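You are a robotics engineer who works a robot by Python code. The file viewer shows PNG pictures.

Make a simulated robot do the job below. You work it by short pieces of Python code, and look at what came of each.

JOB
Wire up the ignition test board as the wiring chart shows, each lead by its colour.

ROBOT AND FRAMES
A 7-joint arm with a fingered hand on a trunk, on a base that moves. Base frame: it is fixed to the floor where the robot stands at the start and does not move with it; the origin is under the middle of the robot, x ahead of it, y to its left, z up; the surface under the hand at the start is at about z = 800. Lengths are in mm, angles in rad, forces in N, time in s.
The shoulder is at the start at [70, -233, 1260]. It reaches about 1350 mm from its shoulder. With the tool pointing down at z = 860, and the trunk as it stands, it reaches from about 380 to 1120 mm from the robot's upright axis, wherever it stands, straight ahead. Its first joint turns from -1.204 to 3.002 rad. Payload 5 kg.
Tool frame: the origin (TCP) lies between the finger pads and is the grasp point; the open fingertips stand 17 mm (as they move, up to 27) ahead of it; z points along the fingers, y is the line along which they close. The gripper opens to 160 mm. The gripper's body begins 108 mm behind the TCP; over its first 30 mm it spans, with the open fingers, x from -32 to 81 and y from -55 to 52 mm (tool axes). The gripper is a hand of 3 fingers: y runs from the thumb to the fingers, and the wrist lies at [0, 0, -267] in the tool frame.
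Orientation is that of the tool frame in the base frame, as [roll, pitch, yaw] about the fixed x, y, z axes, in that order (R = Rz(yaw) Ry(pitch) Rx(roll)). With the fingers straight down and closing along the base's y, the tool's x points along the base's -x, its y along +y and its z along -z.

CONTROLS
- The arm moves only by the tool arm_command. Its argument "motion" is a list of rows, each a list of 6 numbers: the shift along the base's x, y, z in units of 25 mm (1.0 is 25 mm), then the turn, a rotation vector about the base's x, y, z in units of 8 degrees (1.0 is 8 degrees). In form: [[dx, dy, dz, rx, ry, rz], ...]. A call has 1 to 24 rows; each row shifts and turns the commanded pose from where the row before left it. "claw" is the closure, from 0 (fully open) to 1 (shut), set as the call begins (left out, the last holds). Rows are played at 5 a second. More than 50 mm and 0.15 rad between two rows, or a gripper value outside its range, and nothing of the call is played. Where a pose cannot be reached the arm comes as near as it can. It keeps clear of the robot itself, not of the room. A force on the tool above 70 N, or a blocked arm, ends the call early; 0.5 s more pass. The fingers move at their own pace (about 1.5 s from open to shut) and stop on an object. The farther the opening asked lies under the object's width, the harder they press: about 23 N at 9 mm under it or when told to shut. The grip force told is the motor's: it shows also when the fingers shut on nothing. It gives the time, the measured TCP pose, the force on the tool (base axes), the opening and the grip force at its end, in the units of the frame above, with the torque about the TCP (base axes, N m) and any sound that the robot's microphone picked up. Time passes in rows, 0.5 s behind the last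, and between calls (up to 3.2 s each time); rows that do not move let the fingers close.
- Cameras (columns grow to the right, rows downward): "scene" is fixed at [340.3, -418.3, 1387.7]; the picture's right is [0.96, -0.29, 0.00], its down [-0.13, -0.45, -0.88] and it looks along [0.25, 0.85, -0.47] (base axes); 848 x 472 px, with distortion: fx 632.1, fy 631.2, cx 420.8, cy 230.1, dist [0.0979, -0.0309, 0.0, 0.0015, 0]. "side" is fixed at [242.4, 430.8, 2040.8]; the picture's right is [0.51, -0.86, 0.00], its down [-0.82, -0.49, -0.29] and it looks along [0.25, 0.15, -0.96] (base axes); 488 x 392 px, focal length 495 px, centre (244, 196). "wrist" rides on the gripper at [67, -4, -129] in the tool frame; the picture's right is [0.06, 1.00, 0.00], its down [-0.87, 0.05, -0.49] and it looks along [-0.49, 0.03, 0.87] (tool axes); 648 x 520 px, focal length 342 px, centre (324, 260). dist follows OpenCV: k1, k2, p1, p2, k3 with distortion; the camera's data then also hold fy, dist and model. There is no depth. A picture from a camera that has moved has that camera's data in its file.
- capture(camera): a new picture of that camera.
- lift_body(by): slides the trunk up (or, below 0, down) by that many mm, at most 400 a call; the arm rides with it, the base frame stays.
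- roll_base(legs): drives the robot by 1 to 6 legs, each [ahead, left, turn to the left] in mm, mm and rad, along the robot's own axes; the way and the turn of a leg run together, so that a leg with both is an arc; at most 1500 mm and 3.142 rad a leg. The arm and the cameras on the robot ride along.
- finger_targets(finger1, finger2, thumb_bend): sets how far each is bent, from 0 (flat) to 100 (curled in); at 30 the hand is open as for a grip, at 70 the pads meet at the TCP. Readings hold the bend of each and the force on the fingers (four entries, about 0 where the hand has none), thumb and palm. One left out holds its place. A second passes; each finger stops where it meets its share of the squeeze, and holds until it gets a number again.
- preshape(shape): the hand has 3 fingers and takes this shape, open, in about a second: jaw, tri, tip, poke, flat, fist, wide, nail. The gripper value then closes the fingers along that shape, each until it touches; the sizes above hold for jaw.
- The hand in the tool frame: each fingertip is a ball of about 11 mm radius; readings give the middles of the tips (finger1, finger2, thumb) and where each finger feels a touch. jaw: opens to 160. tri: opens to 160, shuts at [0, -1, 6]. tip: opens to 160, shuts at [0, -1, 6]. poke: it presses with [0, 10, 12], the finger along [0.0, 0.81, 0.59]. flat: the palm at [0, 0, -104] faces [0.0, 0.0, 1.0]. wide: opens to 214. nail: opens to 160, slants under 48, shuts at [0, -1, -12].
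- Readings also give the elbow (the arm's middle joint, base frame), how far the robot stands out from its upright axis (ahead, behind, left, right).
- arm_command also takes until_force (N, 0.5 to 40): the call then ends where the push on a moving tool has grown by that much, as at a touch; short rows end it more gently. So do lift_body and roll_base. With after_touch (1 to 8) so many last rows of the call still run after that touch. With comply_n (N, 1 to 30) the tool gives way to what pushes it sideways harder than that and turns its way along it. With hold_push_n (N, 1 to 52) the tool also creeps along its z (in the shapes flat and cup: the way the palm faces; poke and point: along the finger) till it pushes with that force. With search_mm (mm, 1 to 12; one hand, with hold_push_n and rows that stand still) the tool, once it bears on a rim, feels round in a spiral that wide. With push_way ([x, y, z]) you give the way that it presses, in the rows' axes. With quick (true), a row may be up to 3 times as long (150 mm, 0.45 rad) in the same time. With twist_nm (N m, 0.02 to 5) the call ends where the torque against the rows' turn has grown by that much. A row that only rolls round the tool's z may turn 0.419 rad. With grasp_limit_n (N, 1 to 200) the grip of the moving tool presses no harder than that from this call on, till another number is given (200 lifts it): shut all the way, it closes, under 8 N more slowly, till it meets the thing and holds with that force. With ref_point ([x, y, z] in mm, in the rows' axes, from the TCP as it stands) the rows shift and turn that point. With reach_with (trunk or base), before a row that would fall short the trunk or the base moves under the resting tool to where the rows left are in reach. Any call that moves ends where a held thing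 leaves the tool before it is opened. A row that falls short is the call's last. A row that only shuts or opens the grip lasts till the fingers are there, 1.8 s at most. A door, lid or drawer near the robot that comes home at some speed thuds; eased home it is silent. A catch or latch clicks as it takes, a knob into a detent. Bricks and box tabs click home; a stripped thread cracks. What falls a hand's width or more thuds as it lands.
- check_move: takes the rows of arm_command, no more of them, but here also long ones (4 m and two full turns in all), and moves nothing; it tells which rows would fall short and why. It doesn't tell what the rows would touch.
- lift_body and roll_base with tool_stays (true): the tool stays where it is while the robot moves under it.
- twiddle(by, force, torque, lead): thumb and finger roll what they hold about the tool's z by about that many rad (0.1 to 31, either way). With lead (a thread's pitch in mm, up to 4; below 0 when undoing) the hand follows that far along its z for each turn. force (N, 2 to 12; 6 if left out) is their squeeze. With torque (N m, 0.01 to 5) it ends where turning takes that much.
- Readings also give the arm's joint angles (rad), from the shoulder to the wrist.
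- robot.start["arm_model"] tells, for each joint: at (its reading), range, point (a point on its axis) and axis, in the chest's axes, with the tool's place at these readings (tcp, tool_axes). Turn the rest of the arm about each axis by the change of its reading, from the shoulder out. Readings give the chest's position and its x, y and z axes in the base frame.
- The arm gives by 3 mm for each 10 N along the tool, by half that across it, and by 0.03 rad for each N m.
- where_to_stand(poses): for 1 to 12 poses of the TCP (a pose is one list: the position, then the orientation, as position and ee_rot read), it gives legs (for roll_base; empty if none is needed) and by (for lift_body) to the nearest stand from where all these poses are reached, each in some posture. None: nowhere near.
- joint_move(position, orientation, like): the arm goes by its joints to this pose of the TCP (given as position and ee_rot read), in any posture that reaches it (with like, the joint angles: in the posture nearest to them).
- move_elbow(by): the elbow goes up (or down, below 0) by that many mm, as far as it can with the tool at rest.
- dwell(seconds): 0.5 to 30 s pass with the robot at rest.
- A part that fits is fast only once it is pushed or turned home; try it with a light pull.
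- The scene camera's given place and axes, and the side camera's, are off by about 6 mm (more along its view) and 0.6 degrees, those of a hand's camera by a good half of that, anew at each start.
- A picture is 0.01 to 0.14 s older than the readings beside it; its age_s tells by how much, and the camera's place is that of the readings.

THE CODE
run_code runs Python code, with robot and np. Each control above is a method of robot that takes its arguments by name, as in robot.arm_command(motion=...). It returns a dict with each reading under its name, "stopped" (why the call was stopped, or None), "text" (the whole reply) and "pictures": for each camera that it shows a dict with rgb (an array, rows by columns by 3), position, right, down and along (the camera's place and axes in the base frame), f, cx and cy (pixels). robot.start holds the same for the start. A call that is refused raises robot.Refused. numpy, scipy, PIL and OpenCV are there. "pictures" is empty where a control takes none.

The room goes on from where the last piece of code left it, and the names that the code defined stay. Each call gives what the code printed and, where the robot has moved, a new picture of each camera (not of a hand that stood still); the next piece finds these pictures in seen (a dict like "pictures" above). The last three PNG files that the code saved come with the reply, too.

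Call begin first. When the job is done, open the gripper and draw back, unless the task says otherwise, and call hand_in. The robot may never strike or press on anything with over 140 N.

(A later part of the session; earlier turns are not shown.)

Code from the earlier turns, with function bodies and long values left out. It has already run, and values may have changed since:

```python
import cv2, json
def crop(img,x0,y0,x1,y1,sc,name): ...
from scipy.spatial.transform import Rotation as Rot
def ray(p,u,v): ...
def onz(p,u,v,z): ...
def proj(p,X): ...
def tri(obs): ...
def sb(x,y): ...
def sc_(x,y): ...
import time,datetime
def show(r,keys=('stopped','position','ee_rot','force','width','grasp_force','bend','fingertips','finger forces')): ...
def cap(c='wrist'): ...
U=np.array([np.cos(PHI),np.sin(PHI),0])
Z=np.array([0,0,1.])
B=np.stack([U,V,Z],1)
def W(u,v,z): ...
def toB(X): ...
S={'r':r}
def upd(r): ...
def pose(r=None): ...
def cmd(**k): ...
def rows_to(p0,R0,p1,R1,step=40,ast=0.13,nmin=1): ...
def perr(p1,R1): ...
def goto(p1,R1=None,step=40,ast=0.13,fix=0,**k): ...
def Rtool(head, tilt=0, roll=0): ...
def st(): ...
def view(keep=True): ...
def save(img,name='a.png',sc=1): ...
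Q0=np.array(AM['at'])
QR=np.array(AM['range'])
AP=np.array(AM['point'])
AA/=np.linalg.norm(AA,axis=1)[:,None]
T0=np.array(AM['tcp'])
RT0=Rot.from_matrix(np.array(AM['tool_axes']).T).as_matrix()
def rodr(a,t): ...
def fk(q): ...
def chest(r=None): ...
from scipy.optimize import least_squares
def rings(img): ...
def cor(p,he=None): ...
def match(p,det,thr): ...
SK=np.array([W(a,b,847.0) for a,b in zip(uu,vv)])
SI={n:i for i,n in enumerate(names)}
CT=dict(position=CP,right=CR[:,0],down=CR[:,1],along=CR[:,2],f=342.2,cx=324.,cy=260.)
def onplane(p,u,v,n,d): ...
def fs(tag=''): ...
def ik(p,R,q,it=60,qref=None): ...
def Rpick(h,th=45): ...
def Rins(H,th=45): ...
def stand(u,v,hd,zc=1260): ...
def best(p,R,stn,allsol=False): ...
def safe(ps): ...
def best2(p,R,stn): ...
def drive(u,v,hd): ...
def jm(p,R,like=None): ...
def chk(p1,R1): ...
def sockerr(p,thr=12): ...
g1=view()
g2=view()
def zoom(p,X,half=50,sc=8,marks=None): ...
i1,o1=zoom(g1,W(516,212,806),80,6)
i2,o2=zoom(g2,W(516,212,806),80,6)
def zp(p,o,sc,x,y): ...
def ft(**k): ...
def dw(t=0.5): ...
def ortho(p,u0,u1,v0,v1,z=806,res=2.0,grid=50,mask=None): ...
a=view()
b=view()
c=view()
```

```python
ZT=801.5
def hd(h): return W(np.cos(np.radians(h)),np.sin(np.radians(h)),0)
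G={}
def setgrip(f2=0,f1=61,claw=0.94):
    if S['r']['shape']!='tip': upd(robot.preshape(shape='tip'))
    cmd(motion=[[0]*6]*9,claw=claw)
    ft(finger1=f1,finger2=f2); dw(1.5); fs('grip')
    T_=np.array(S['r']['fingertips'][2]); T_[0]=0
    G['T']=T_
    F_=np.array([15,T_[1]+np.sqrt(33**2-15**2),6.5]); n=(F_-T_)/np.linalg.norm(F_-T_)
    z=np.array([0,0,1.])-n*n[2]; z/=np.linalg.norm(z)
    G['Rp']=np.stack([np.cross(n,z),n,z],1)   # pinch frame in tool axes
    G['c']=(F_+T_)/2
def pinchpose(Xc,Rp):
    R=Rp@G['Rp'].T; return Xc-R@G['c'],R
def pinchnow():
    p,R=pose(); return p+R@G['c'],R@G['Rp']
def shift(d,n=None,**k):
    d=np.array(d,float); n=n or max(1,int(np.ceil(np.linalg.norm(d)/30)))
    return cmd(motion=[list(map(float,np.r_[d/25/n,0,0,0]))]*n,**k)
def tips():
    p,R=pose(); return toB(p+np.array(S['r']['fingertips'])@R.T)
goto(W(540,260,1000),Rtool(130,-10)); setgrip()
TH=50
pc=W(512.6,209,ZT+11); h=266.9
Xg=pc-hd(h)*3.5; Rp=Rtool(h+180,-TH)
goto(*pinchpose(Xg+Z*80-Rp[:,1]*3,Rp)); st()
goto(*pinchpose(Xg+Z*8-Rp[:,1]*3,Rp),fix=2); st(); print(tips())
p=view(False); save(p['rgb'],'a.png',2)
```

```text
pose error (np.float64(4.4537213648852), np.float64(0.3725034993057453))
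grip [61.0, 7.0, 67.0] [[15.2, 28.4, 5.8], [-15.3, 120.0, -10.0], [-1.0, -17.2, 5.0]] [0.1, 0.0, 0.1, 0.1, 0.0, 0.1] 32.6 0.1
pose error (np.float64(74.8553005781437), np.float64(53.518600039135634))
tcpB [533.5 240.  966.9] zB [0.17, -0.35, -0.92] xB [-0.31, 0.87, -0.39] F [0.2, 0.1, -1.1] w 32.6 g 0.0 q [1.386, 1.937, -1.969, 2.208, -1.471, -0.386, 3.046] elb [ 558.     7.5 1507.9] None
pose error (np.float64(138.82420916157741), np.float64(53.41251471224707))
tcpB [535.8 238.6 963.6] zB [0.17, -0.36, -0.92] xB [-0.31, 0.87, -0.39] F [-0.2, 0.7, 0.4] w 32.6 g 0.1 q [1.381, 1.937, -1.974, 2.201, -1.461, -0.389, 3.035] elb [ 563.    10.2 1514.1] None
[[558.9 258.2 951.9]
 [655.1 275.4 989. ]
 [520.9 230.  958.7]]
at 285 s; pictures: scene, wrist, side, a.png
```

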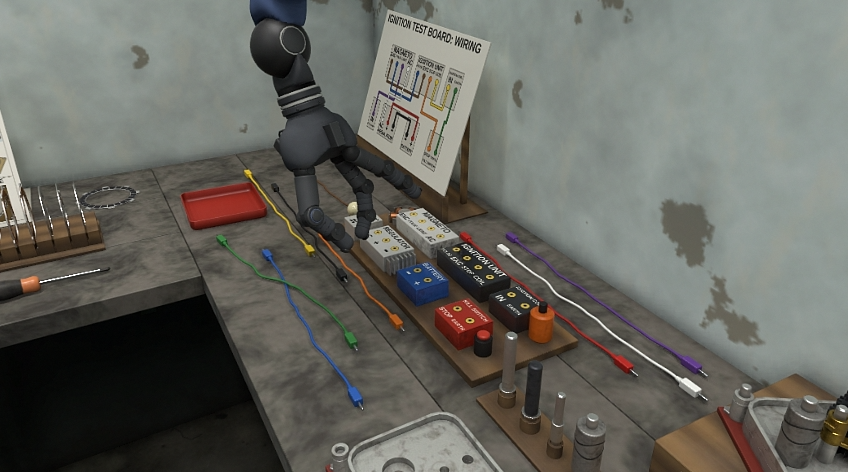

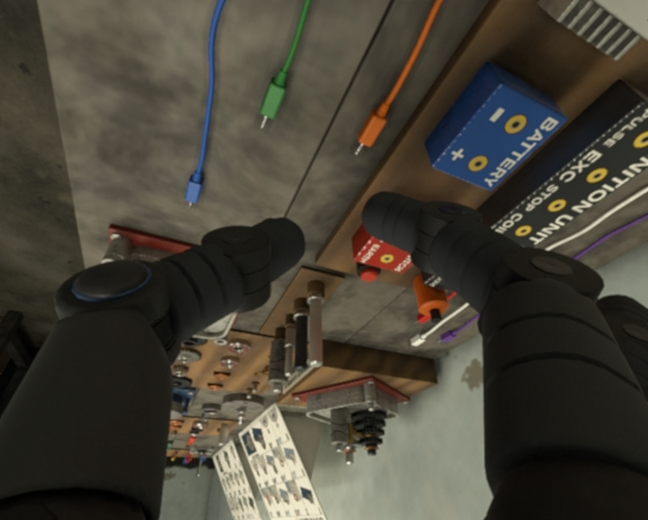

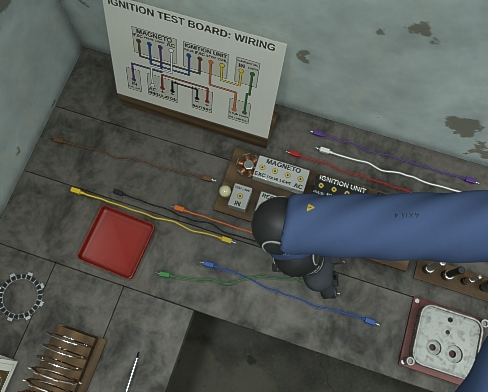

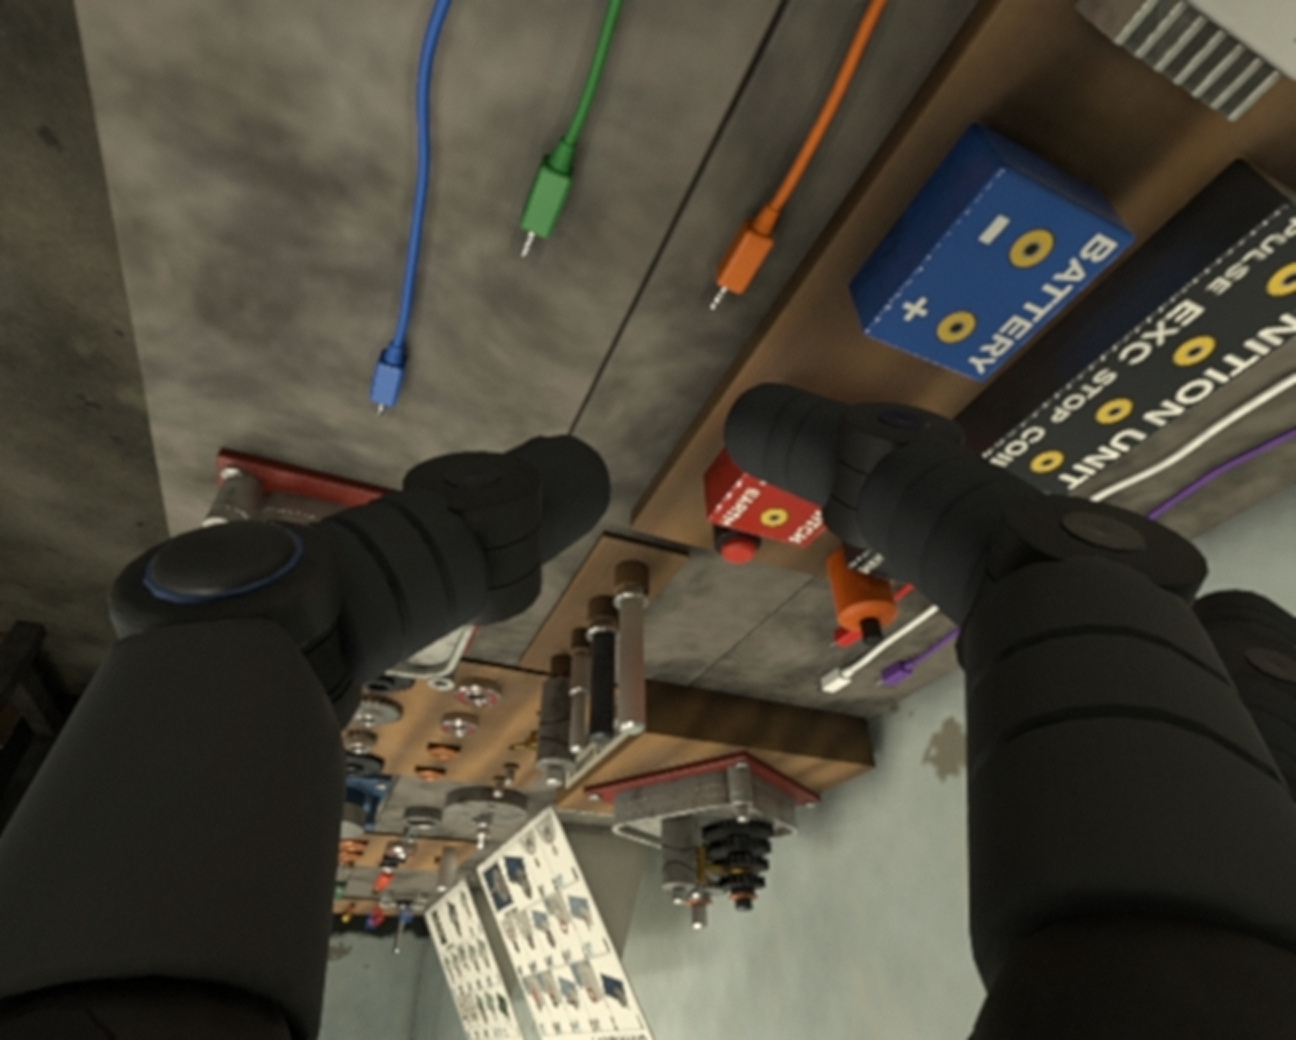

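```python
class Short(Exception): pass
_goto=goto
def goto(p1,R1=None,tol=8,**k):
    if R1 is None: R1=pose()[1]
    r=_goto(p1,R1,**k); e=perr(np.array(p1,float),R1)
    if r['stopped'] or e[0]>tol or e[1]>4: st(); raise Short(str((r['stopped'],e)))
    return r
def sim(poses,q,stn=None,n=6):
    cp,cR=stn or chest(); out=[];prev=None
    for p,R in poses:
        m=9
        seq=[(p,R)] if prev is None else [(prev[0]+(p-prev[0])*t,Rot.from_rotvec(Rot.from_matrix(R@prev[1].T).as_rotvec()*t).as_matrix()@prev[1]) for t in np.linspace(0,1,n+1)[1:]]
        for pp,RR in seq:
            q,ok,mm,ps=ik(cR.T@(pp-cp),cR.T@RR,q,25); m=min(m,mm if ok else -1)
        out.append((round(m,2),q.round(2).tolist(),toB(cp+cR@ps[3]).round(0).tolist()));prev=(p,R)
    return out
pk=pinchpose(Xg+Z*80,Rp)
for x in best(*pk,chest(),True): print(round(x[0],2),x[1].round(2).tolist(),x[2][3].round(0))
for H in (90,60):
    print(H)
    for o in sim([pk,pinchpose(SK[SI['cE']]+Z*80,Rtool(H,90-TH))],[0.3,1.55,-1.65,1.8,-1.0,0,-2.3]): print(o)
```

```text
0.46 [1.09, 0.05, 1.96, 1.94, 1.0, 0.2, -1.52] [ 144.  694. 1221.]
0.45 [1.08, 0.05, 1.95, 1.94, 1.01, 0.2, -1.52] [ 143.  693. 1219.]
90
(-1, [0.65, 1.53, -1.49, 1.88, -1.45, -0.05, -2.33], [607.0, 212.0, 1443.0])
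(-1, [-0.44, 1.62, -1.9, 1.36, 1.45, 0.04, -2.47], [607.0, 158.0, 1489.0])
60
(-1, [0.65, 1.53, -1.49, 1.88, -1.45, -0.05, -2.33], [607.0, 212.0, 1443.0])
(0.17, [-0.36, 1.71, -1.89, 1.66, 1.3, -0.28, -2.28], [606.0, 176.0, 1535.0])
at 285 s; pictures: none, as the robot has not moved
```

```python
KK=[np.array([[0,-a[2],a[1]],[a[2],0,-a[0]],[-a[1],a[0],0]]) for a in AA]
def fkb(q):
    N=len(q);R=np.tile(np.eye(3),(N,1,1));t=np.zeros((N,3));ps=np.zeros((N,7,3));ax=np.zeros((N,7,3))
    for i in range(7):
        ps[:,i]=R@AP[i]+t;ax[:,i]=R@AA[i];d=(q[:,i]-Q0[i])[:,None,None]
        Ri=np.eye(3)+np.sin(d)*KK[i]+(1-np.cos(d))*(KK[i]@KK[i])
        t=t+np.einsum('nij,nj->ni',R,AP[i]-Ri@AP[i]);R=R@Ri
    return R@T0+t,R@RT0,ps,ax
def ikb(p,R,q,it=30,gain=0.25):
    lo=QR[:,0]+0.01;hi=QR[:,1]-0.01;q=q.copy()
    for k in range(it):
        pp,RR,ps,ax=fkb(q)
        e=np.concatenate([(p-pp)/300,Rot.from_matrix(R@RR.transpose(0,2,1)).as_rotvec()],1)
        J=np.concatenate([np.cross(ax,pp[:,None]-ps)/300,ax],2).transpose(0,2,1)
        Ji=J.transpose(0,2,1)@np.linalg.inv(J@J.transpose(0,2,1)+1e-3*np.eye(6))
        dq=np.einsum('nij,nj->ni',Ji,e)
        if k<it-3:
            g=gain*(np.exp(-(q-lo)/0.3)-np.exp(-(hi-q)/0.3))
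            dq+=g-np.einsum('nij,nj->ni',Ji@J,g)
        n=np.abs(dq).max(1,keepdims=True);dq*=np.minimum(1,0.4/(n+1e-9))
        q=np.clip(q+dq,lo,hi)
    pp,RR,ps,ax=fkb(q)
    ok=(np.linalg.norm(p-pp,axis=1)<4)&(Rot.from_matrix(R@RR.transpose(0,2,1)).magnitude()<0.02)
    m=np.minimum(q-QR[:,0],QR[:,1]-q).min(1)
    return q,np.where(ok,m,-1),ps
def safeb(ps):
    ok=np.ones(len(ps),bool)
    for a,b,rad in[(ps[:,1],ps[:,3],100),(ps[:,3],ps[:,4],75)]:
        for t in np.linspace(0,1,6):
            x=a+(b-a)*t
            ok&=~(x[:,0]>958-rad-10)
            ok&=~(((x[:,0]>360-rad)|(x[:,1]>510-rad))&(x[:,2]<np.where(x[:,1]>120,850,980)+rad))
            ok&=~((x[:,0]>820-rad)&(x[:,1]>470-rad)&(x[:,1]<890+rad)&(x[:,2]<1160+rad))
    return ok
def interp(poses,n=5):
    out=[poses[0]]
    for (p0,R0),(p,R) in zip(poses,poses[1:]):
        rv=Rot.from_matrix(R@R0.T).as_rotvec()
        out+=[(p0+(p-p0)*t,Rot.from_rotvec(rv*t).as_matrix()@R0) for t in np.linspace(0,1,n+1)[1:]]
    return out
rng=np.random.default_rng(0)
def evalstands(stands,poses,ns=10,n=5):
    cp=np.repeat([stand(*s_)[0] for s_ in stands],ns,0);cR=np.repeat([stand(*s_)[1] for s_ in stands],ns,0)
    q=rng.uniform(QR[:,0]*0.7+QR[:,1]*0.3,QR[:,0]*0.3+QR[:,1]*0.7,(len(cp),7));q[:,6]=rng.uniform(-2.6,2.6,len(cp));q[:,2]=rng.uniform(-2.2,1.5,len(cp))
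    M=np.full(len(cp),9.);Q=[]
    for i,(p,R) in enumerate(interp(poses,n)):
        q,m,ps=ikb(np.einsum('nji,nj->ni',cR,p-cp),cR.transpose(0,2,1)@R,q,40 if i==0 else 9)
        m=np.where(safeb((cp[:,None]+np.einsum('nij,nkj->nki',cR,ps))@B),m,-1)
        m=np.minimum(m,np.abs(q[:,1]-1.57)+0.05)
        M=np.minimum(M,m);Q.append(q)
    M=M.reshape(-1,ns);j=M.argmax(1);Q=np.array(Q).reshape(len(Q),-1,ns,7)
    return M.max(1),Q[:,np.arange(len(stands)),j]
def op(pk,h,sock,H,th=50): return [pinchpose(W(*pk,812),Rtool(h+180,-th)),pinchpose(W(*pk,900),Rtool(h+180,-th)),pinchpose(SK[SI[sock]]+Z*60,Rtool(H,90-th)),pinchpose(SK[SI[sock]]+Z*16,Rtool(H,90-th))]
stands=[(u,v,h_,z) for u in (40,-150,-350) for v in (180,-150,-450) for h_ in (0,30,60,90,120) for z in (1150,1350,1540)]
t0=time.time()
OPS={'R90':op((512,210),270,'cE',90),'R60':op((512,210),270,'cE',60),'R90b':op((690,590),270,'iEXC',90),'L':op((500,500),90,'kE',270),'Lb':op((600,640),90,'mEXC',270)}
RES={k:evalstands(stands,o,8,4)[0] for k,o in OPS.items()}
print(time.time()-t0)
for k in OPS:
    print(k,[(stands[i],round(RES[k][i],2)) for i in np.argsort(-RES[k])[:10]])
```

```text
5.311304807662964
R90 [((-150, -150, 90, 1350), np.float64(0.25)), ((-150, -150, 90, 1150), np.float64(0.22)), ((40, -450, 120, 1150), np.float64(0.2)), ((-350, -150, 60, 1350), np.float64(0.19)), ((40, -450, 120, 1350), np.float64(0.19)), ((-350, -150, 60, 1150), np.float64(0.19)), ((-350, 180, 60, 1350), np.float64(0.18)), ((-350, 180, 60, 1150), np.float64(0.17)), ((-150, -150, 90, 1540), np.float64(0.15)), ((-150, -450, 90, 1150), np.float64(0.15))]
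R60 [((-350, -150, 90, 1350), np.float64(0.46)), ((-150, -150, 90, 1350), np.float64(0.37)), ((-350, -150, 90, 1150), np.float64(0.37)), ((-150, -450, 120, 1150), np.float64(0.37)), ((-150, -150, 90, 1150), np.float64(0.3)), ((40, -450, 120, 1350), np.float64(0.28)), ((-350, -450, 120, 1150), np.float64(0.26)), ((-350, -150, 60, 1350), np.float64(0.25)), ((-350, 180, 60, 1350), np.float64(0.23)), ((-350, 180, 90, 1540), np.float64(0.19))]
R90b [((-150, 180, 60, 1350), np.float64(0.19)), ((-150, 180, 60, 1150), np.float64(0.17)), ((-350, 180, 60, 1150), np.float64(0.14)), ((40, 180, 90, 1150), np.float64(0.07)), ((40, 180, 90, 1540), np.float64(0.06)), ((-150, 180, 90, 1540), np.float64(0.06)), ((-150, 180, 90, 1150), np.float64(0.04)), ((-150, -150, 90, 1150), np.float64(0.03)), ((40, -150, 120, 1150), np.float64(0.03)), ((-150, 180, 90, 1350), np.float64(0.02))]
L [((-150, -450, 120, 1150), np.float64(0.47)), ((-350, 180, 90, 1350), np.float64(0.39)), ((-150, -150, 120, 1350), np.float64(0.35)), ((-150, -450, 90, 1150), np.float64(0.31)), ((-350, -450, 120, 1150), np.float64(0.29)), ((-150, -150, 90, 1150), np.float64(0.26)), ((40, -450, 120, 1150), np.float64(0.25)), ((-350, -150, 90, 1150), np.float64(0.25)), ((-350, -150, 120, 1350), np.float64(0.23)), ((-350, -150, 120, 1150), np.float64(0.23))]
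Lb [((-150, 180, 90, 1150), np.float64(0.31)), ((-350, 180, 90, 1150), np.float64(0.28)), ((-150, -150, 120, 1150), np.float64(0.27)), ((40, -150, 120, 1350), np.float64(0.27)), ((40, -150, 120, 1150), np.float64(0.2)), ((-150, 180, 90, 1350), np.float64(0.16)), ((40, 180, 90, 1350), np.float64(0.14)), ((-150, 180, 120, 1150), np.float64(0.13)), ((-350, 180, 120, 1150), np.float64(0.11)), ((-350, 180, 120, 1350), np.float64(0.06))]
at 285 s; pictures: none, as the robot has not moved
```

```python
stands=[(u,v,h_,z) for u in (0,-120,-240,-360) for v in (180,30,-120) for h_ in (45,60,75,90,105,120) for z in (850,1000,1150,1300)]
t0=time.time()
OPS={'R90':op((512,210),270,'cE',90),'R70':op((550,490),270,'cIN',70),'R70b':op((690,590),270,'iEXC',70),'R70c':op((830,-20),270,'b+',70),'L':op((500,500),90,'kE',270),'Lb':op((600,640),90,'mEXC',270),'Lc':op((830,400),90,'r+',270)}
RES={k:evalstands(stands,o,8,4)[0] for k,o in OPS.items()}
print(time.time()-t0)
for k in OPS:
    print(k,[(stands[i],round(float(RES[k][i]),2)) for i in np.argsort(-RES[k])[:7]])
A_=np.array([RES[k] for k in OPS])
for i in np.argsort(-np.clip(A_,-0.3,0.3).sum(0))[:14]: print(stands[i],A_[:,i].round(2).tolist())
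```

```text
15.235517978668213
R90 [((-360, -120, 75, 1150), 0.36), ((-360, -120, 75, 1300), 0.34), ((-240, 30, 90, 1300), 0.27), ((-360, 30, 75, 1300), 0.27), ((-240, 30, 75, 1300), 0.27), ((-240, -120, 75, 1300), 0.24), ((-360, 180, 60, 1300), 0.23)]
R70 [((-360, 30, 75, 1150), 0.35), ((-240, 30, 75, 1300), 0.34), ((-240, 30, 75, 1150), 0.33), ((-120, -120, 90, 1150), 0.3), ((-360, 180, 60, 1300), 0.28), ((-240, -120, 90, 1150), 0.26), ((-360, 30, 75, 1300), 0.26)]
R70b [((-240, 180, 75, 1300), 0.32), ((-240, 180, 75, 1150), 0.31), ((-360, 180, 75, 1150), 0.3), ((-120, 180, 75, 1300), 0.3), ((-120, 180, 75, 1150), 0.29), ((-240, 30, 90, 1150), 0.28), ((-120, 30, 90, 1150), 0.28)]
R70c [((-360, -120, 75, 1150), 0.49), ((-240, -120, 75, 1150), 0.47), ((-360, 30, 75, 1300), 0.47), ((-240, -120, 90, 1300), 0.46), ((-360, 180, 60, 1150), 0.43), ((-360, 30, 75, 1150), 0.42), ((-360, 30, 60, 1000), 0.41)]
L [((-360, -120, 105, 1300), 0.4), ((-240, 30, 90, 1300), 0.39), ((-240, -120, 105, 1300), 0.38), ((-360, 30, 105, 1300), 0.37), ((-360, 30, 90, 1300), 0.37), ((-240, -120, 120, 1300), 0.36), ((-360, -120, 90, 1000), 0.34)]
Lb [((0, -120, 120, 1300), 0.37), ((-120, 30, 105, 1300), 0.35), ((-240, 180, 105, 1300), 0.35), ((-120, 30, 120, 1300), 0.33), ((-240, 180, 75, 1000), 0.33), ((-120, 180, 90, 1300), 0.32), ((-240, 30, 105, 1300), 0.32)]
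Lc [((-360, -120, 120, 1150), 0.36), ((-360, 30, 105, 1150), 0.36), ((-120, 180, 75, 1300), 0.36), ((0, -120, 105, 1300), 0.33), ((-120, 180, 90, 1300), 0.33), ((-240, 180, 75, 1300), 0.3), ((0, 30, 90, 1300), 0.28)]
(-240, 180, 75, 1150) [0.06, 0.19, 0.31, 0.27, 0.22, 0.25, 0.08]
(-240, 30, 90, 1300) [0.27, 0.14, 0.09, 0.27, 0.39, 0.17, 0.11]
(-120, 30, 90, 1300) [0.19, 0.12, 0.26, 0.23, 0.2, 0.02, 0.25]
(-240, 180, 75, 1300) [0.09, 0.21, 0.32, 0.3, 0.34, -1.0, 0.3]
(-240, 30, 90, 1150) [0.05, 0.14, 0.28, 0.25, 0.24, 0.04, 0.15]
(-240, 30, 75, 1000) [0.12, 0.23, 0.21, 0.29, 0.32, 0.28, -1.0]
(-360, 180, 75, 1150) [-1.0, 0.18, 0.3, 0.29, 0.28, 0.24, 0.06]
(-120, 180, 75, 1150) [0.08, 0.08, 0.29, 0.16, 0.01, 0.03, 0.25]
(-120, 180, 75, 1300) [0.11, 0.13, 0.3, 0.24, 0.12, -1.0, 0.36]
(-240, 30, 105, 1300) [0.02, -1.0, 0.04, 0.21, 0.26, 0.32, 0.28]
(-360, 180, 90, 1150) [0.12, 0.03, 0.07, 0.07, 0.17, 0.04, 0.26]
(-120, 30, 90, 1150) [0.04, 0.14, 0.28, -1.0, 0.1, 0.08, 0.19]
(-360, 30, 105, 1150) [0.13, 0.05, -1.0, 0.18, 0.13, 0.02, 0.36]
(-240, 30, 75, 1150) [0.2, 0.33, 0.11, 0.41, 0.17, -1.0, -1.0]
at 285 s; pictures: none, as the robot has not moved
```

```python
for k,sn in [('R90',(-240,30,75,1300)),('R70',(-240,30,75,1300)),('L',(-240,30,90,1300)),('Lb',(-240,180,105,1300))]:
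    m,Q=evalstands([sn],OPS[k],30,4);print(k,m)
    for q in Q[[0,4,5,6,7,8,12],0]: print('  ',q.round(2).tolist(),toB(stand(*sn)[0]+stand(*sn)[1]@fk(q)[2][3]).round(0))
```

```text
R90 [0.3]
   [1.59, -0.09, 2.12, 1.87, 0.58, 0.63, -1.67] [ 128.  581. 1295.]
   [1.69, -0.13, 2.03, 1.95, 0.59, 0.69, -1.76] [ 106.  583. 1352.]
   [1.83, 0.08, 1.99, 2.0, 0.69, 0.38, -1.93] [ 218.  534. 1434.]
   [2.01, 0.37, 1.94, 1.98, 0.83, 0.19, -2.14] [ 349.  423. 1507.]
   [2.24, 0.7, 1.88, 1.85, 0.99, 0.15, -2.32] [ 461.  245. 1546.]
   [2.52, 1.03, 1.77, 1.62, 1.19, 0.23, -2.37] [ 524.   53. 1509.]
   [2.51, 1.09, 1.83, 1.59, 1.14, 0.22, -2.41] [ 535.   37. 1480.]
R70 [0.3]
   [1.61, 0.01, 2.21, 1.21, 0.91, 1.13, -1.15] [ 182.  565. 1305.]
   [1.73, -0.03, 2.18, 1.31, 0.88, 1.17, -1.23] [ 160.  567. 1370.]
   [1.8, -0.01, 2.04, 1.63, 0.85, 0.65, -1.43] [ 173.  556. 1415.]
   [1.92, 0.18, 2.0, 1.83, 0.86, 0.23, -1.65] [ 267.  496. 1477.]
   [2.11, 0.52, 1.97, 1.89, 0.95, -0.04, -1.92] [ 405.  350. 1530.]
   [2.4, 0.91, 1.85, 1.8, 1.13, -0.1, -2.16] [ 508.  125. 1528.]
   [2.43, 0.98, 1.91, 1.78, 1.04, -0.1, -2.2] [ 522.   91. 1507.]
L [0.4]
   [0.79, 1.91, -1.77, 2.02, 0.26, -0.05, 0.38] [ 535.  -20. 1402.]
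   [0.7, 2.04, -1.58, 2.11, 0.18, -0.02, 0.46] [ 511.  -49. 1468.]
   [0.58, 2.14, -1.38, 2.08, -0.26, 0.13, 0.56] [ 484.  -49. 1534.]
   [0.4, 2.16, -1.2, 1.99, -0.62, 0.27, 0.56] [ 479.   -3. 1567.]
   [0.11, 2.13, -1.05, 1.87, -0.9, 0.38, 0.49] [ 486.   81. 1572.]
   [-0.29, 2.09, -0.9, 1.72, -1.08, 0.45, 0.39] [ 494.  190. 1539.]
   [-0.45, 2.07, -0.84, 1.7, -0.97, 0.46, 0.45] [ 498.  223. 1512.]
Lb [0.4]
   [0.63, 2.02, -2.1, 1.78, 0.73, 0.13, 0.6] [ 508.  299. 1462.]
   [0.47, 2.15, -1.95, 1.86, 0.74, 0.17, 0.65] [ 477.  295. 1540.]
   [0.22, 2.21, -1.72, 1.81, 0.4, 0.32, 0.77] [ 443.  353. 1598.]
   [-0.02, 2.21, -1.52, 1.7, 0.08, 0.53, 0.81] [ 422.  432. 1607.]
   [-0.32, 2.16, -1.31, 1.54, -0.23, 0.74, 0.73] [ 414.  521. 1566.]
   [-0.75, 2.08, -1.04, 1.32, -0.57, 0.94, 0.54] [ 410.  607. 1469.]
   [-0.69, 1.97, -0.91, 1.25, -0.84, 0.85, 0.39] [ 444.  571. 1433.]
at 285 s; pictures: none, as the robot has not moved
```

```python
goto(W(520,300,1150),Rtool(160,0),tol=15); st()
drive(-240,50,78); st()
upd(robot.lift_body(by=-60)); st()
for tgt in [(W(520,250,1100),Rtool(10,0)),(W(520,250,1100),Rtool(180,0))]:
    cp,cR=chest();q,ok,m,ps=ik(cR.T@(tgt[0]-cp),cR.T@tgt[1],[2.0,0.4,2.0,1.9,0.8,0.2,-1.0]);print(q.round(2).tolist(),ok,m,toB(cp+cR@ps[3]))
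print(S['r']['chest position'])
```

```text
tcpB [ 520.6  301.1 1151.5] zB [-0.01, -0.0, -1.0] xB [-0.94, 0.34, 0.0] F [1.1, -1.1, 0.6] w 32.5 g 0.1 q [1.044, 2.253, -1.372, 2.328, -1.19, 0.086, 1.977] elb [ 475.9  -92.6 1669.7] None
None [-238.9   50.3    0. ] 77.94085273310466 [322.0, 302.0, 280.0, 787.0]
tcpB [ 493.3   85.  1151.5] zB [-0.01, 0.0, -1.0] xB [-0.88, 0.47, 0.0] F [-0.5, -0.2, 0.4] w 32.5 g 0.1 q [1.044, 2.253, -1.372, 2.328, -1.19, 0.086, 1.977] elb [ 396.2 -298.2 1671.7] None
tcpB [ 494.6   86.7 1092.3] zB [-0.01, -0.0, -1.0] xB [-0.88, 0.47, 0.0] F [-0.2, 0.0, -0.2] w 32.5 g 0.1 q [1.045, 2.251, -1.377, 2.327, -1.189, 0.082, 1.976] elb [ 397.3 -298.9 1612.2] None
[2.05, 0.2, 1.86, 2.2, 0.98, 0.17, -1.2] True 0.3110511307825332 [ 259.5  503.5 1687.3]
[1.69, 0.15, 1.61, 2.18, 1.45, 0.07, -2.98] False 0.020000000000000018 [ 242.   570.6 1508.9]
[-234.8, -2.8, 1443.2]
at 292 s; pictures: scene, wrist, side
```

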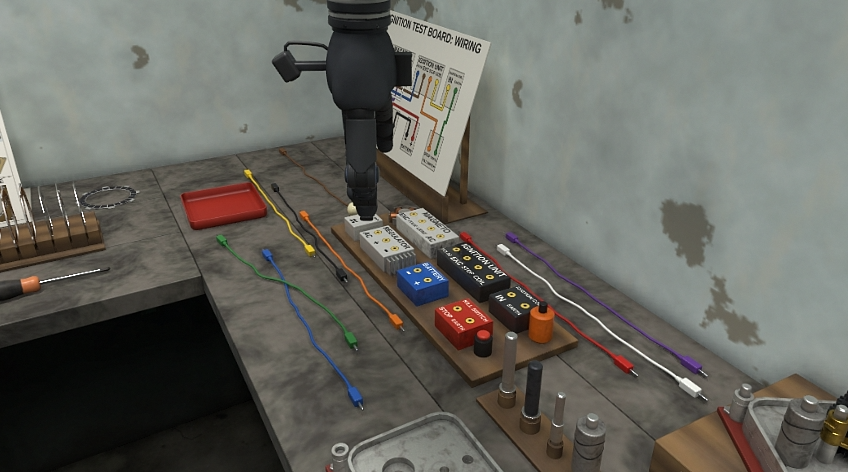

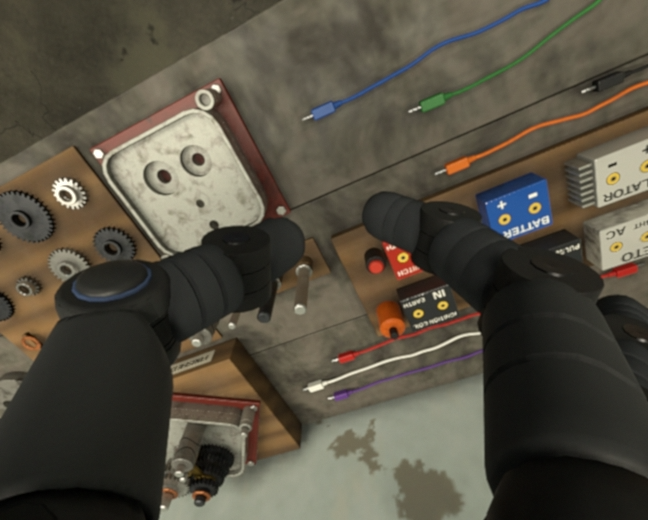

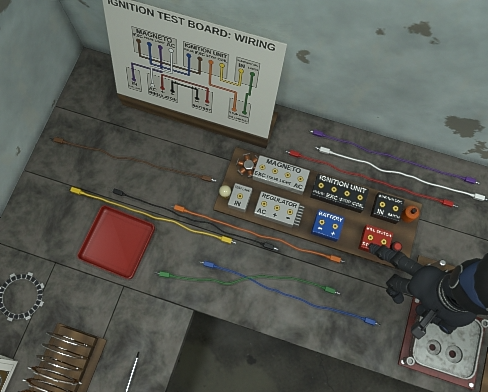

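```python
goto(W(520,250,1130),Rtool(200,0),tol=15); st()
try:
    jm(W(520,250,1130),Rtool(300,0),[2.05,0.3,1.9,2.2,0.9,0.17,0.0]); st()
except robot.Refused as e: print('refused',e)
print(S['r']['text'])
```

```text
tcpB [ 520.2  252.  1127.7] zB [-0.0, -0.0, -1.0] xB [-0.94, -0.34, 0.0] F [0.4, -0.4, 1.2] w 32.5 g 0.1 q [0.7, 2.011, -0.908, 2.208, -1.25, 0.171, 1.358] elb [ 488.1 -154.1 1620.4] None
refused it found no way there; nothing moved
time: 294.3
position: [454.6, 357.0, 1127.7]
ee_rot: [-3.139, -0.002, -2.581]
force: [0.4, -0.4, 1.2]
wrist_torque: [0.01, 0.0, 0.04]
width: 32.5
grasp_force: 0.1
shape: fingers
bend: [61.0, 1.0, 68.0]
finger forces: [0.1, 0.1, 0.0, 0.1, 0.1, 0.0]
fingertips: [[14.5, 28.0, 7.7], [-14.6, 125.5, -16.2], [-1.0, -17.2, 5.0]]
joint angles: [0.7, 2.011, -0.908, 2.208, -1.25, 0.171, 1.358]
elbow: [509.7, -46.6, 1620.4]
joints allow a turn about the tool's z of: [1.571, -4.363]
trunk travel left (down, up): [-831.0, 109.0]
robot x, y, heading: [-244.1, -1.7, 1.575]
stands out: [488.0, 280.0, 280.0, 851.0]
chest position: [-233.6, -0.5, 1442.0]
chest axes: [[-0.0042, 1.0, -0.0011], [-1.0, -0.0042, 0.0064], [0.0064, 0.0011, 1.0]]
at 294 s; pictures: scene, wrist, side
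```

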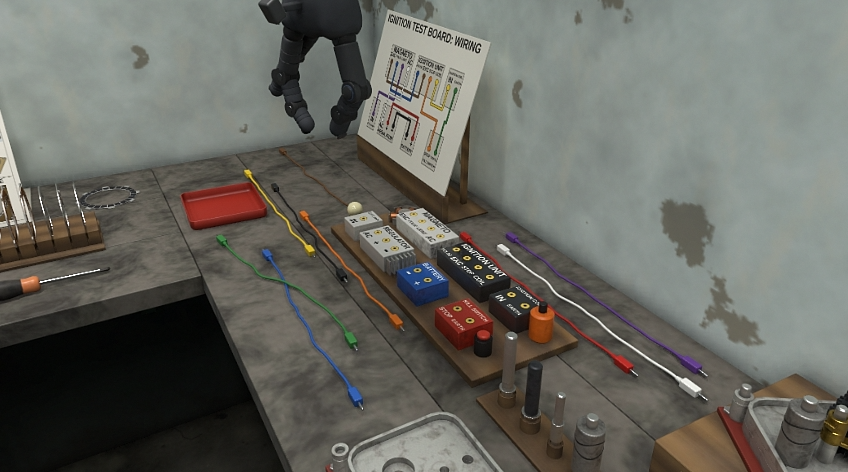

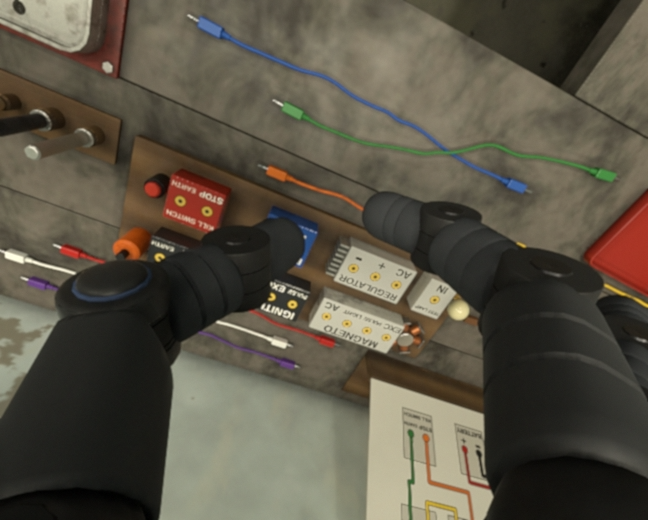

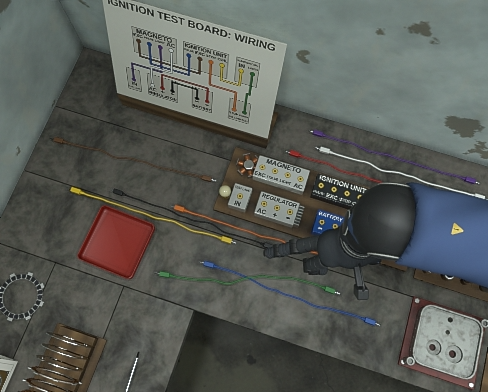

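```python
cp,cR=chest()
qa=np.array(S['r']['joint angles']); qb,ok,m,_=ik(cR.T@(W(520,250,1130)-cp),cR.T@Rtool(300,0),[2.05,0.3,1.9,2.2,0.9,0.17,0.0]);print(qb.round(2).tolist(),ok)
def pathpts(qs):
    p,R,ps,ax=fkb(qs);return toB(cp+p@cR.T),(cp+ps@cR.T)@B,cR@R
ts=np.linspace(0,1,15)[:,None]
def bez(qm): return (1-ts)**2*qa+2*ts*(1-ts)*qm+ts**2*qb
def cost(qm):
    qs=bez(qm);p,ps,R=pathpts(qs)
    return np.r_[(p-[480,250,1180]).ravel()/100,np.maximum(0,1120-ps[:,4:,2]).ravel()/20,np.maximum(0,QR[:,0]+.15-qs).ravel()*20,np.maximum(0,qs-QR[:,1]+.15).ravel()*20,(qm-(qa+qb)/2)*0.3]
so=least_squares(cost,(qa+qb)/2);QS=bez(so.x);p,ps,RS=pathpts(QS)
for q,a_,b_ in zip(QS,p,ps): print(q.round(2).tolist(),a_.round(0),b_[3].round(0),b_[5].round(0))
```

```text
[2.1, 0.18, 1.82, 2.22, 0.98, 0.22, 0.01] True
[0.7, 2.01, -0.91, 2.21, -1.25, 0.17, 1.36] [ 519.  247. 1131.] [ 498. -162. 1615.] [ 519.  247. 1398.]
[0.41, 1.73, -0.6, 2.07, -1.31, 0.63, 1.26] [ 367.  345. 1104.] [ 559.  -51. 1511.] [ 514.  367. 1326.]
[0.18, 1.47, -0.3, 1.95, -1.33, 1.01, 1.17] [ 262.  409. 1145.] [ 567.   -6. 1376.] [ 506.  430. 1251.]
[0.01, 1.23, -0.02, 1.85, -1.32, 1.33, 1.07] [ 250.  445. 1218.] [ 537.   -7. 1250.] [ 516.  447. 1190.]
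[-0.1, 1.02, 0.23, 1.77, -1.28, 1.57, 0.98] [ 314.  439. 1280.] [ 484.  -27. 1148.] [ 545.  431. 1147.]
[-0.15, 0.83, 0.47, 1.72, -1.2, 1.75, 0.88] [ 400.  389. 1315.] [ 422.  -43. 1070.] [ 584.  393. 1121.]
[-0.14, 0.66, 0.7, 1.69, -1.09, 1.86, 0.79] [ 469.  313. 1326.] [ 360.  -39. 1011.] [ 623.  345. 1111.]
[-0.07, 0.52, 0.9, 1.68, -0.95, 1.9, 0.69] [ 506.  239. 1327.] [306.  -5. 966.] [ 657.  297. 1115.]
[0.06, 0.4, 1.08, 1.69, -0.77, 1.86, 0.59] [ 522.  187. 1333.] [264.  63. 938.] [ 680.  256. 1130.]
[0.25, 0.3, 1.25, 1.72, -0.56, 1.76, 0.5] [ 533.  151. 1355.] [238. 164. 935.] [ 692.  225. 1154.]
[0.51, 0.23, 1.4, 1.78, -0.32, 1.59, 0.4] [ 551.  106. 1388.] [228. 291. 974.] [ 691.  206. 1185.]
[0.82, 0.18, 1.53, 1.85, -0.05, 1.35, 0.3] [ 571.   29. 1398.] [ 231.  425. 1069.] [ 674.  198. 1220.]
[1.19, 0.16, 1.65, 1.95, 0.26, 1.05, 0.2] [ 575.  -46. 1325.] [ 241.  534. 1233.] [ 640.  205. 1261.]
[1.62, 0.16, 1.74, 2.07, 0.6, 0.67, 0.11] [ 554.    2. 1175.] [ 250.  574. 1460.] [ 588.  226. 1315.]
[2.1, 0.18, 1.82, 2.22, 0.98, 0.22, 0.01] [ 520.  250. 1130.] [ 248.  498. 1712.] [ 520.  250. 1397.]
at 294 s; pictures: none, as the robot has not moved
```

```python
upd(robot.lift_body(by=90))
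def follow(QS):
    for q in QS:
        cp,cR=chest();p,R,_,_=fk(q)
        try: r=jm(cp+cR@p,cR@R,q)
        except robot.Refused as e: print('refused',e); return False
        d=np.abs(np.array(r['joint angles'])-q).max(); print(r['joint angles'],round(d,2),toB(r['elbow']).round(0),r['chest position'][2],r['stopped'])
        if d>0.35 or r['stopped']: return False
    return True
follow(QS[1:])
```

```text
[0.419, 1.745, -0.613, 2.077, -1.286, 0.632, 1.271] 0.02 [ 549.  -52. 1610.] 1528.5 None
[0.188, 1.492, -0.33, 1.96, -1.285, 1.023, 1.182] 0.04 [ 560.   -3. 1481.] 1530.1 None
[-0.024, 1.26, -0.012, 1.869, -1.248, 1.346, 1.117] 0.07 [ 536.   -6. 1353.] 1527.1 None
[1.072, 1.422, -1.443, 1.754, -1.501, 1.969, 0.122] 1.68 [ 563.   60. 1479.] 1529.0 None
at 308 s; pictures: scene, wrist, side
```

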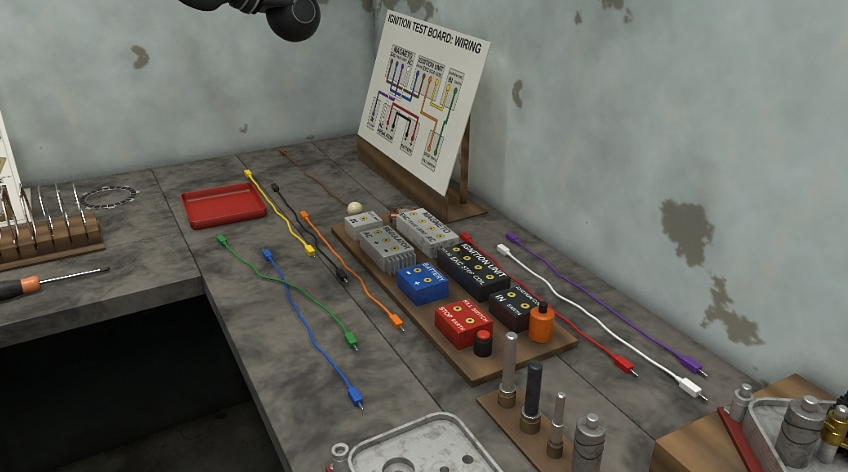

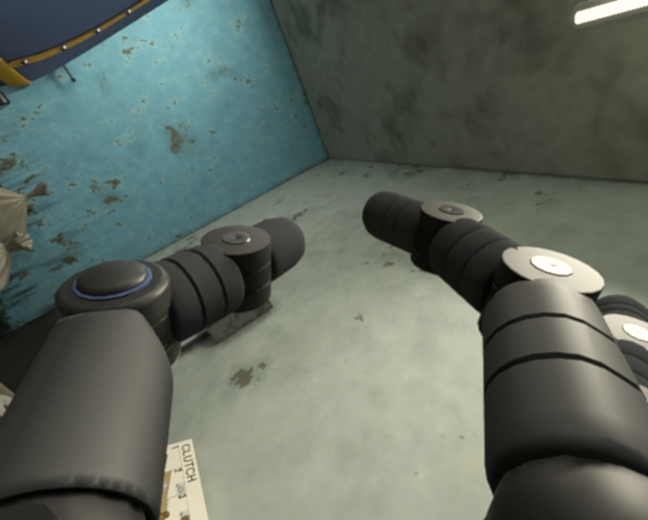

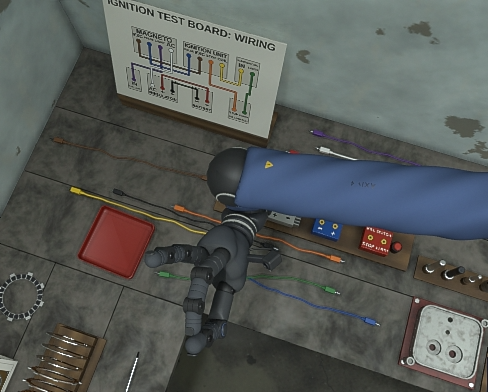

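```python
cp,cR=chest();qa=np.array(S['r']['joint angles'])
qb,ok,m,_=ik(cR.T@(W(520,250,1200)-cp),cR.T@Rtool(300,0),[2.05,0.3,1.9,2.2,0.9,0.17,0.0])
ts=np.linspace(0,1,13)[:,None]
def bez(x): a_,b_=x[:7],x[7:]; return (1-ts)**3*qa+3*ts*(1-ts)**2*a_+3*ts**2*(1-ts)*b_+ts**3*qb
def cost(x):
    qs=bez(x);p,ps,R=pathpts(qs)
    return np.r_[(p-[480,250,1250]).ravel()/300,np.maximum(0,1200-ps[:,4:,2]).ravel()/20,np.maximum(0,1150-p[:,2])/20,np.maximum(0,p[:,0]-700)/20,np.maximum(0,ps[:,:,0]-750).ravel()/20,np.maximum(0,QR[:,0]+.2-qs).ravel()*20,np.maximum(0,qs-QR[:,1]+.2).ravel()*20,qs[:,4:6].ravel()*0.7,np.diff(qs,axis=0).ravel()*3]
so=least_squares(cost,np.r_[qa*2/3+qb/3,qa/3+qb*2/3]);QS=bez(so.x);p,ps,RS=pathpts(QS)
for q,a_,b_ in zip(QS,p,ps): print(q.round(2).tolist(),a_.round(0),b_[3].round(0),b_[5].round(0))
```

```text
[1.07, 1.42, -1.44, 1.75, -1.5, 1.97, 0.12] [ 312.  435. 1368.] [ 574.   56. 1472.] [ 543.  428. 1235.]
[0.64, 1.3, -0.92, 1.69, -1.16, 1.81, 0.11] [ 283.  477. 1325.] [ 560.   78. 1394.] [ 518.  505. 1201.]
[0.34, 1.11, -0.45, 1.66, -0.87, 1.65, 0.1] [ 266.  538. 1326.] [ 524.   80. 1291.] [ 499.  563. 1199.]
[0.18, 0.9, -0.03, 1.65, -0.6, 1.49, 0.09] [ 305.  586. 1381.] [ 461.   73. 1186.] [ 521.  574. 1226.]
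[0.13, 0.66, 0.33, 1.67, -0.37, 1.34, 0.08] [ 409.  577. 1462.] [ 375.   85. 1097.] [ 572.  533. 1255.]
[0.19, 0.41, 0.64, 1.71, -0.16, 1.19, 0.07] [ 538.  489. 1517.] [ 278.  135. 1036.] [ 614.  459. 1263.]
[0.32, 0.19, 0.92, 1.77, 0.02, 1.04, 0.06] [ 636.  354. 1510.] [ 184.  229. 1017.] [ 620.  393. 1247.]
[0.53, -0.0, 1.15, 1.83, 0.2, 0.89, 0.05] [ 676.  233. 1446.] [ 106.  349. 1051.] [ 592.  365. 1230.]
[0.79, -0.14, 1.34, 1.91, 0.36, 0.75, 0.05] [ 666.  166. 1360.] [  55.  470. 1140.] [ 551.  374. 1240.]
[1.09, -0.21, 1.5, 1.99, 0.51, 0.61, 0.04] [ 632.  153. 1288.] [  39.  567. 1274.] [ 518.  394. 1290.]
[1.41, -0.19, 1.64, 2.07, 0.66, 0.47, 0.03] [ 593.  171. 1243.] [  63.  619. 1440.] [ 506.  390. 1368.]
[1.75, -0.06, 1.75, 2.15, 0.81, 0.33, 0.02] [ 556.  205. 1217.] [ 135.  607. 1623.] [ 511.  341. 1441.]
[2.08, 0.2, 1.84, 2.22, 0.98, 0.19, 0.01] [ 520.  250. 1200.] [ 257.  503. 1786.] [ 520.  250. 1467.]
at 308 s; pictures: none, as the robot has not moved
```

```python
ts=np.linspace(0,1,21)[:,None];QS=bez(so.x)
follow(QS[1:])
```

```text
[0.766, 1.363, -1.098, 1.721, -1.279, 1.871, 0.131] 0.03 [ 561.   69. 1437.] 1533.0 None
[0.55, 1.269, -0.789, 1.695, -1.126, 1.773, 0.094] 0.03 [ 546.   79. 1381.] 1529.8 None
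[0.387, 1.157, -0.527, 1.669, -0.958, 1.681, 0.072] 0.03 [ 523.   83. 1319.] 1531.1 None
[0.391, 1.014, -0.328, 1.59, -1.342, 1.59, -0.431] 0.58 [ 495.  119. 1260.] 1531.2 None
at 315 s; pictures: scene, wrist, side
```

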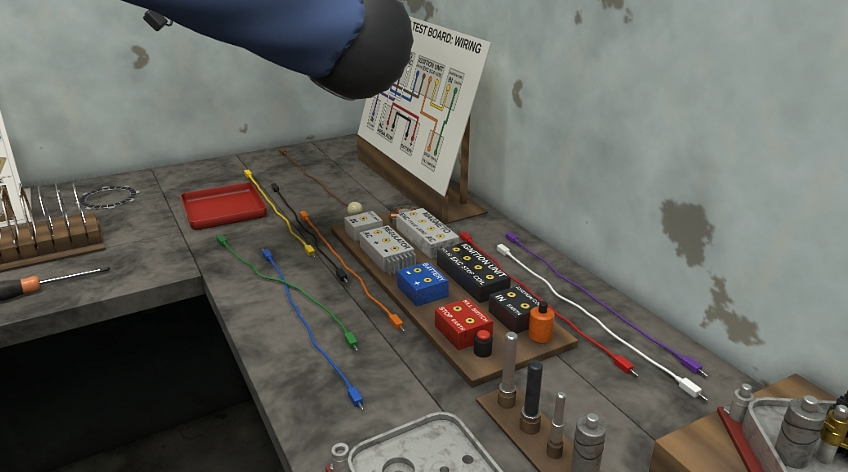

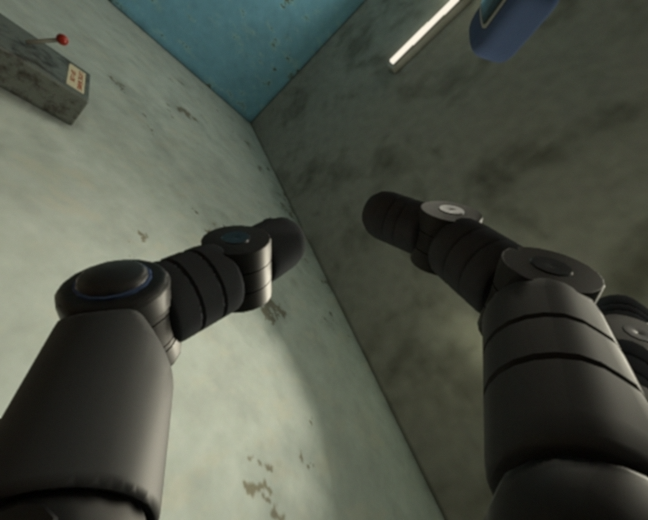

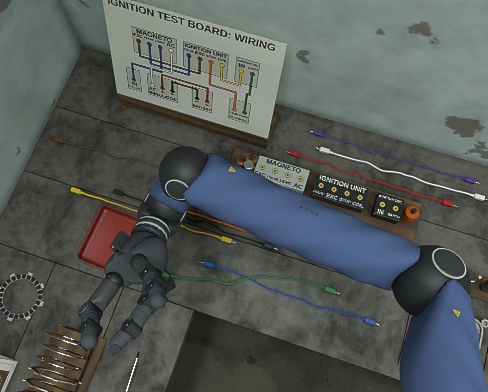

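```python
follow(QS[6:])
```

```text
refused it found no way there; nothing moved
at 315 s; pictures: scene, wrist, side
```

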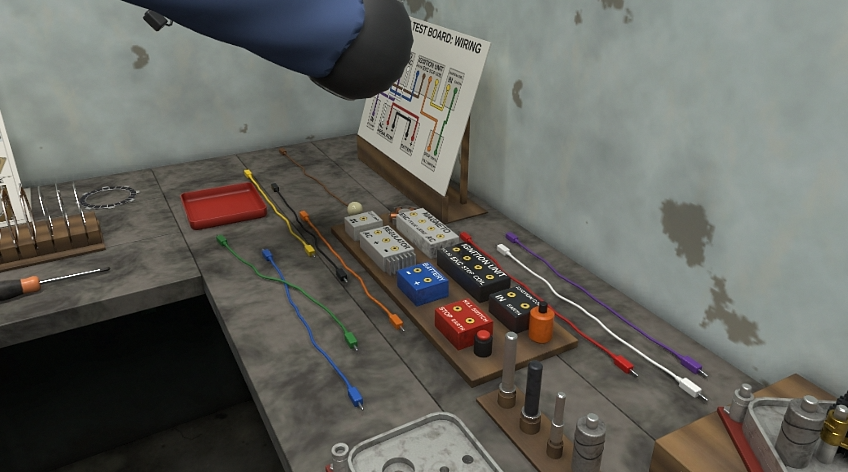

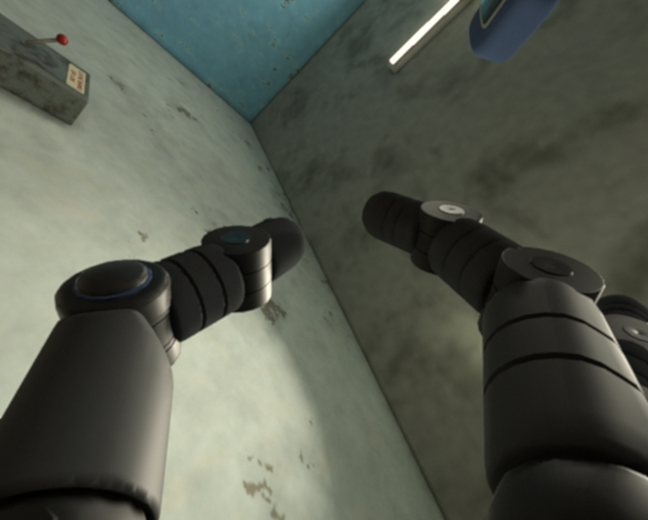

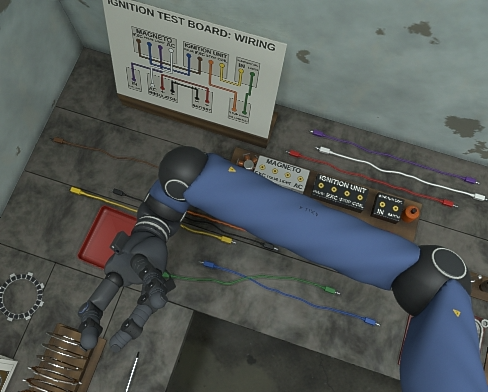

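```python
cp,cR=chest();qa=np.array(S['r']['joint angles'])
q1=np.array([0.45,0.95,-0.25,1.6,-0.5,0.8,-0.2])
QS=qa+(q1-qa)*np.linspace(0,1,5)[:,None];p,ps,_=pathpts(QS);print(p.round(0),ps[:,3].round(0))
print(follow(QS[1:]))
qa=np.array(S['r']['joint angles'])
wp=np.array([qa,[0.5,0.6,0.4,1.5,-0.3,0.5,0],[0.75,0.25,1.0,1.5,0,0.4,0],[1.15,0.05,1.5,1.7,0.3,0.3,0],[1.6,0.0,1.75,2.0,0.7,0.3,0],qb])
QS=np.vstack([a_+(b_-a_)*np.linspace(0,1,4)[1:,None] for a_,b_ in zip(wp,wp[1:])]);p,ps,_=pathpts(QS)
for q,a_,b_ in zip(QS,p,ps): print(q.round(2).tolist(),a_.round(0),b_[3].round(0),b_[5].round(0))
```

```text
[[ 270.  559. 1349.]
 [ 252.  609. 1332.]
 [ 252.  675. 1330.]
 [ 272.  746. 1349.]
 [ 312.  811. 1387.]] [[ 502.  117. 1258.]
 [ 499.  125. 1254.]
 [ 495.  133. 1250.]
 [ 492.  141. 1247.]
 [ 489.  149. 1243.]]
[0.394, 0.988, -0.281, 1.602, -1.148, 1.384, -0.372] 0.03 [ 491.  123. 1256.] 1531.6 None
[0.41, 0.993, -0.284, 1.614, -0.894, 1.196, -0.293] 0.03 [ 493.  128. 1256.] 1530.0 None
[0.456, 1.045, -0.398, 1.627, -0.499, 1.031, -0.143] 0.21 [ 508.  126. 1281.] 1531.2 None
[0.562, 1.11, -0.588, 1.625, -0.087, 0.84, 0.028] 0.41 [ 523.  132. 1323.] 1531.8 None
False
[0.54, 0.94, -0.26, 1.58, -0.16, 0.73, 0.02] [ 376.  844. 1526.] [ 491.  176. 1257.] [ 536.  674. 1396.]
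[0.52, 0.77, 0.07, 1.54, -0.23, 0.61, 0.01] [ 495.  826. 1613.] [ 443.  214. 1199.] [ 587.  653. 1432.]
[0.5, 0.6, 0.4, 1.5, -0.3, 0.5, 0.0] [ 644.  764. 1618.] [ 384.  243. 1146.] [ 650.  599. 1409.]
[0.58, 0.48, 0.6, 1.5, -0.2, 0.47, 0.0] [ 748.  663. 1667.] [ 345.  298. 1140.] [ 686.  560. 1429.]
[0.67, 0.37, 0.8, 1.5, -0.1, 0.43, 0.0] [ 840.  553. 1645.] [ 302.  353. 1142.] [ 712.  520. 1413.]
[0.75, 0.25, 1.0, 1.5, 0.0, 0.4, 0.0] [ 905.  457. 1556.] [ 255.  405. 1152.] [ 722.  489. 1365.]
[0.88, 0.18, 1.17, 1.57, 0.1, 0.37, 0.0] [ 922.  343. 1517.] [ 234.  462. 1195.] [ 721.  446. 1374.]
[1.02, 0.12, 1.33, 1.63, 0.2, 0.33, 0.0] [ 911.  262. 1435.] [ 209.  512. 1247.] [ 705.  415. 1361.]
[1.15, 0.05, 1.5, 1.7, 0.3, 0.3, 0.0] [ 871.  222. 1327.] [ 182.  555. 1305.] [ 674.  402. 1332.]
[1.3, 0.03, 1.58, 1.8, 0.43, 0.3, 0.0] [ 811.  178. 1289.] [ 179.  584. 1381.] [ 647.  377. 1359.]
[1.45, 0.02, 1.67, 1.9, 0.57, 0.3, 0.0] [ 735.  166. 1241.] [ 174.  602. 1460.] [ 612.  360. 1377.]
[1.6, 0.0, 1.75, 2.0, 0.7, 0.3, 0.0] [ 647.  185. 1198.] [ 165.  609. 1541.] [ 568.  352. 1390.]
[1.76, 0.07, 1.78, 2.07, 0.79, 0.26, 0.0] [ 607.  189. 1196.] [ 199.  590. 1629.] [ 558.  313. 1427.]
[1.92, 0.13, 1.81, 2.14, 0.88, 0.23, 0.0] [ 564.  212. 1195.] [ 229.  555. 1712.] [ 541.  279. 1452.]
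[2.08, 0.2, 1.84, 2.22, 0.98, 0.19, 0.01] [ 518.  252. 1202.] [ 255.  506. 1788.] [ 518.  253. 1469.]
at 321 s; pictures: scene, wrist, side
```

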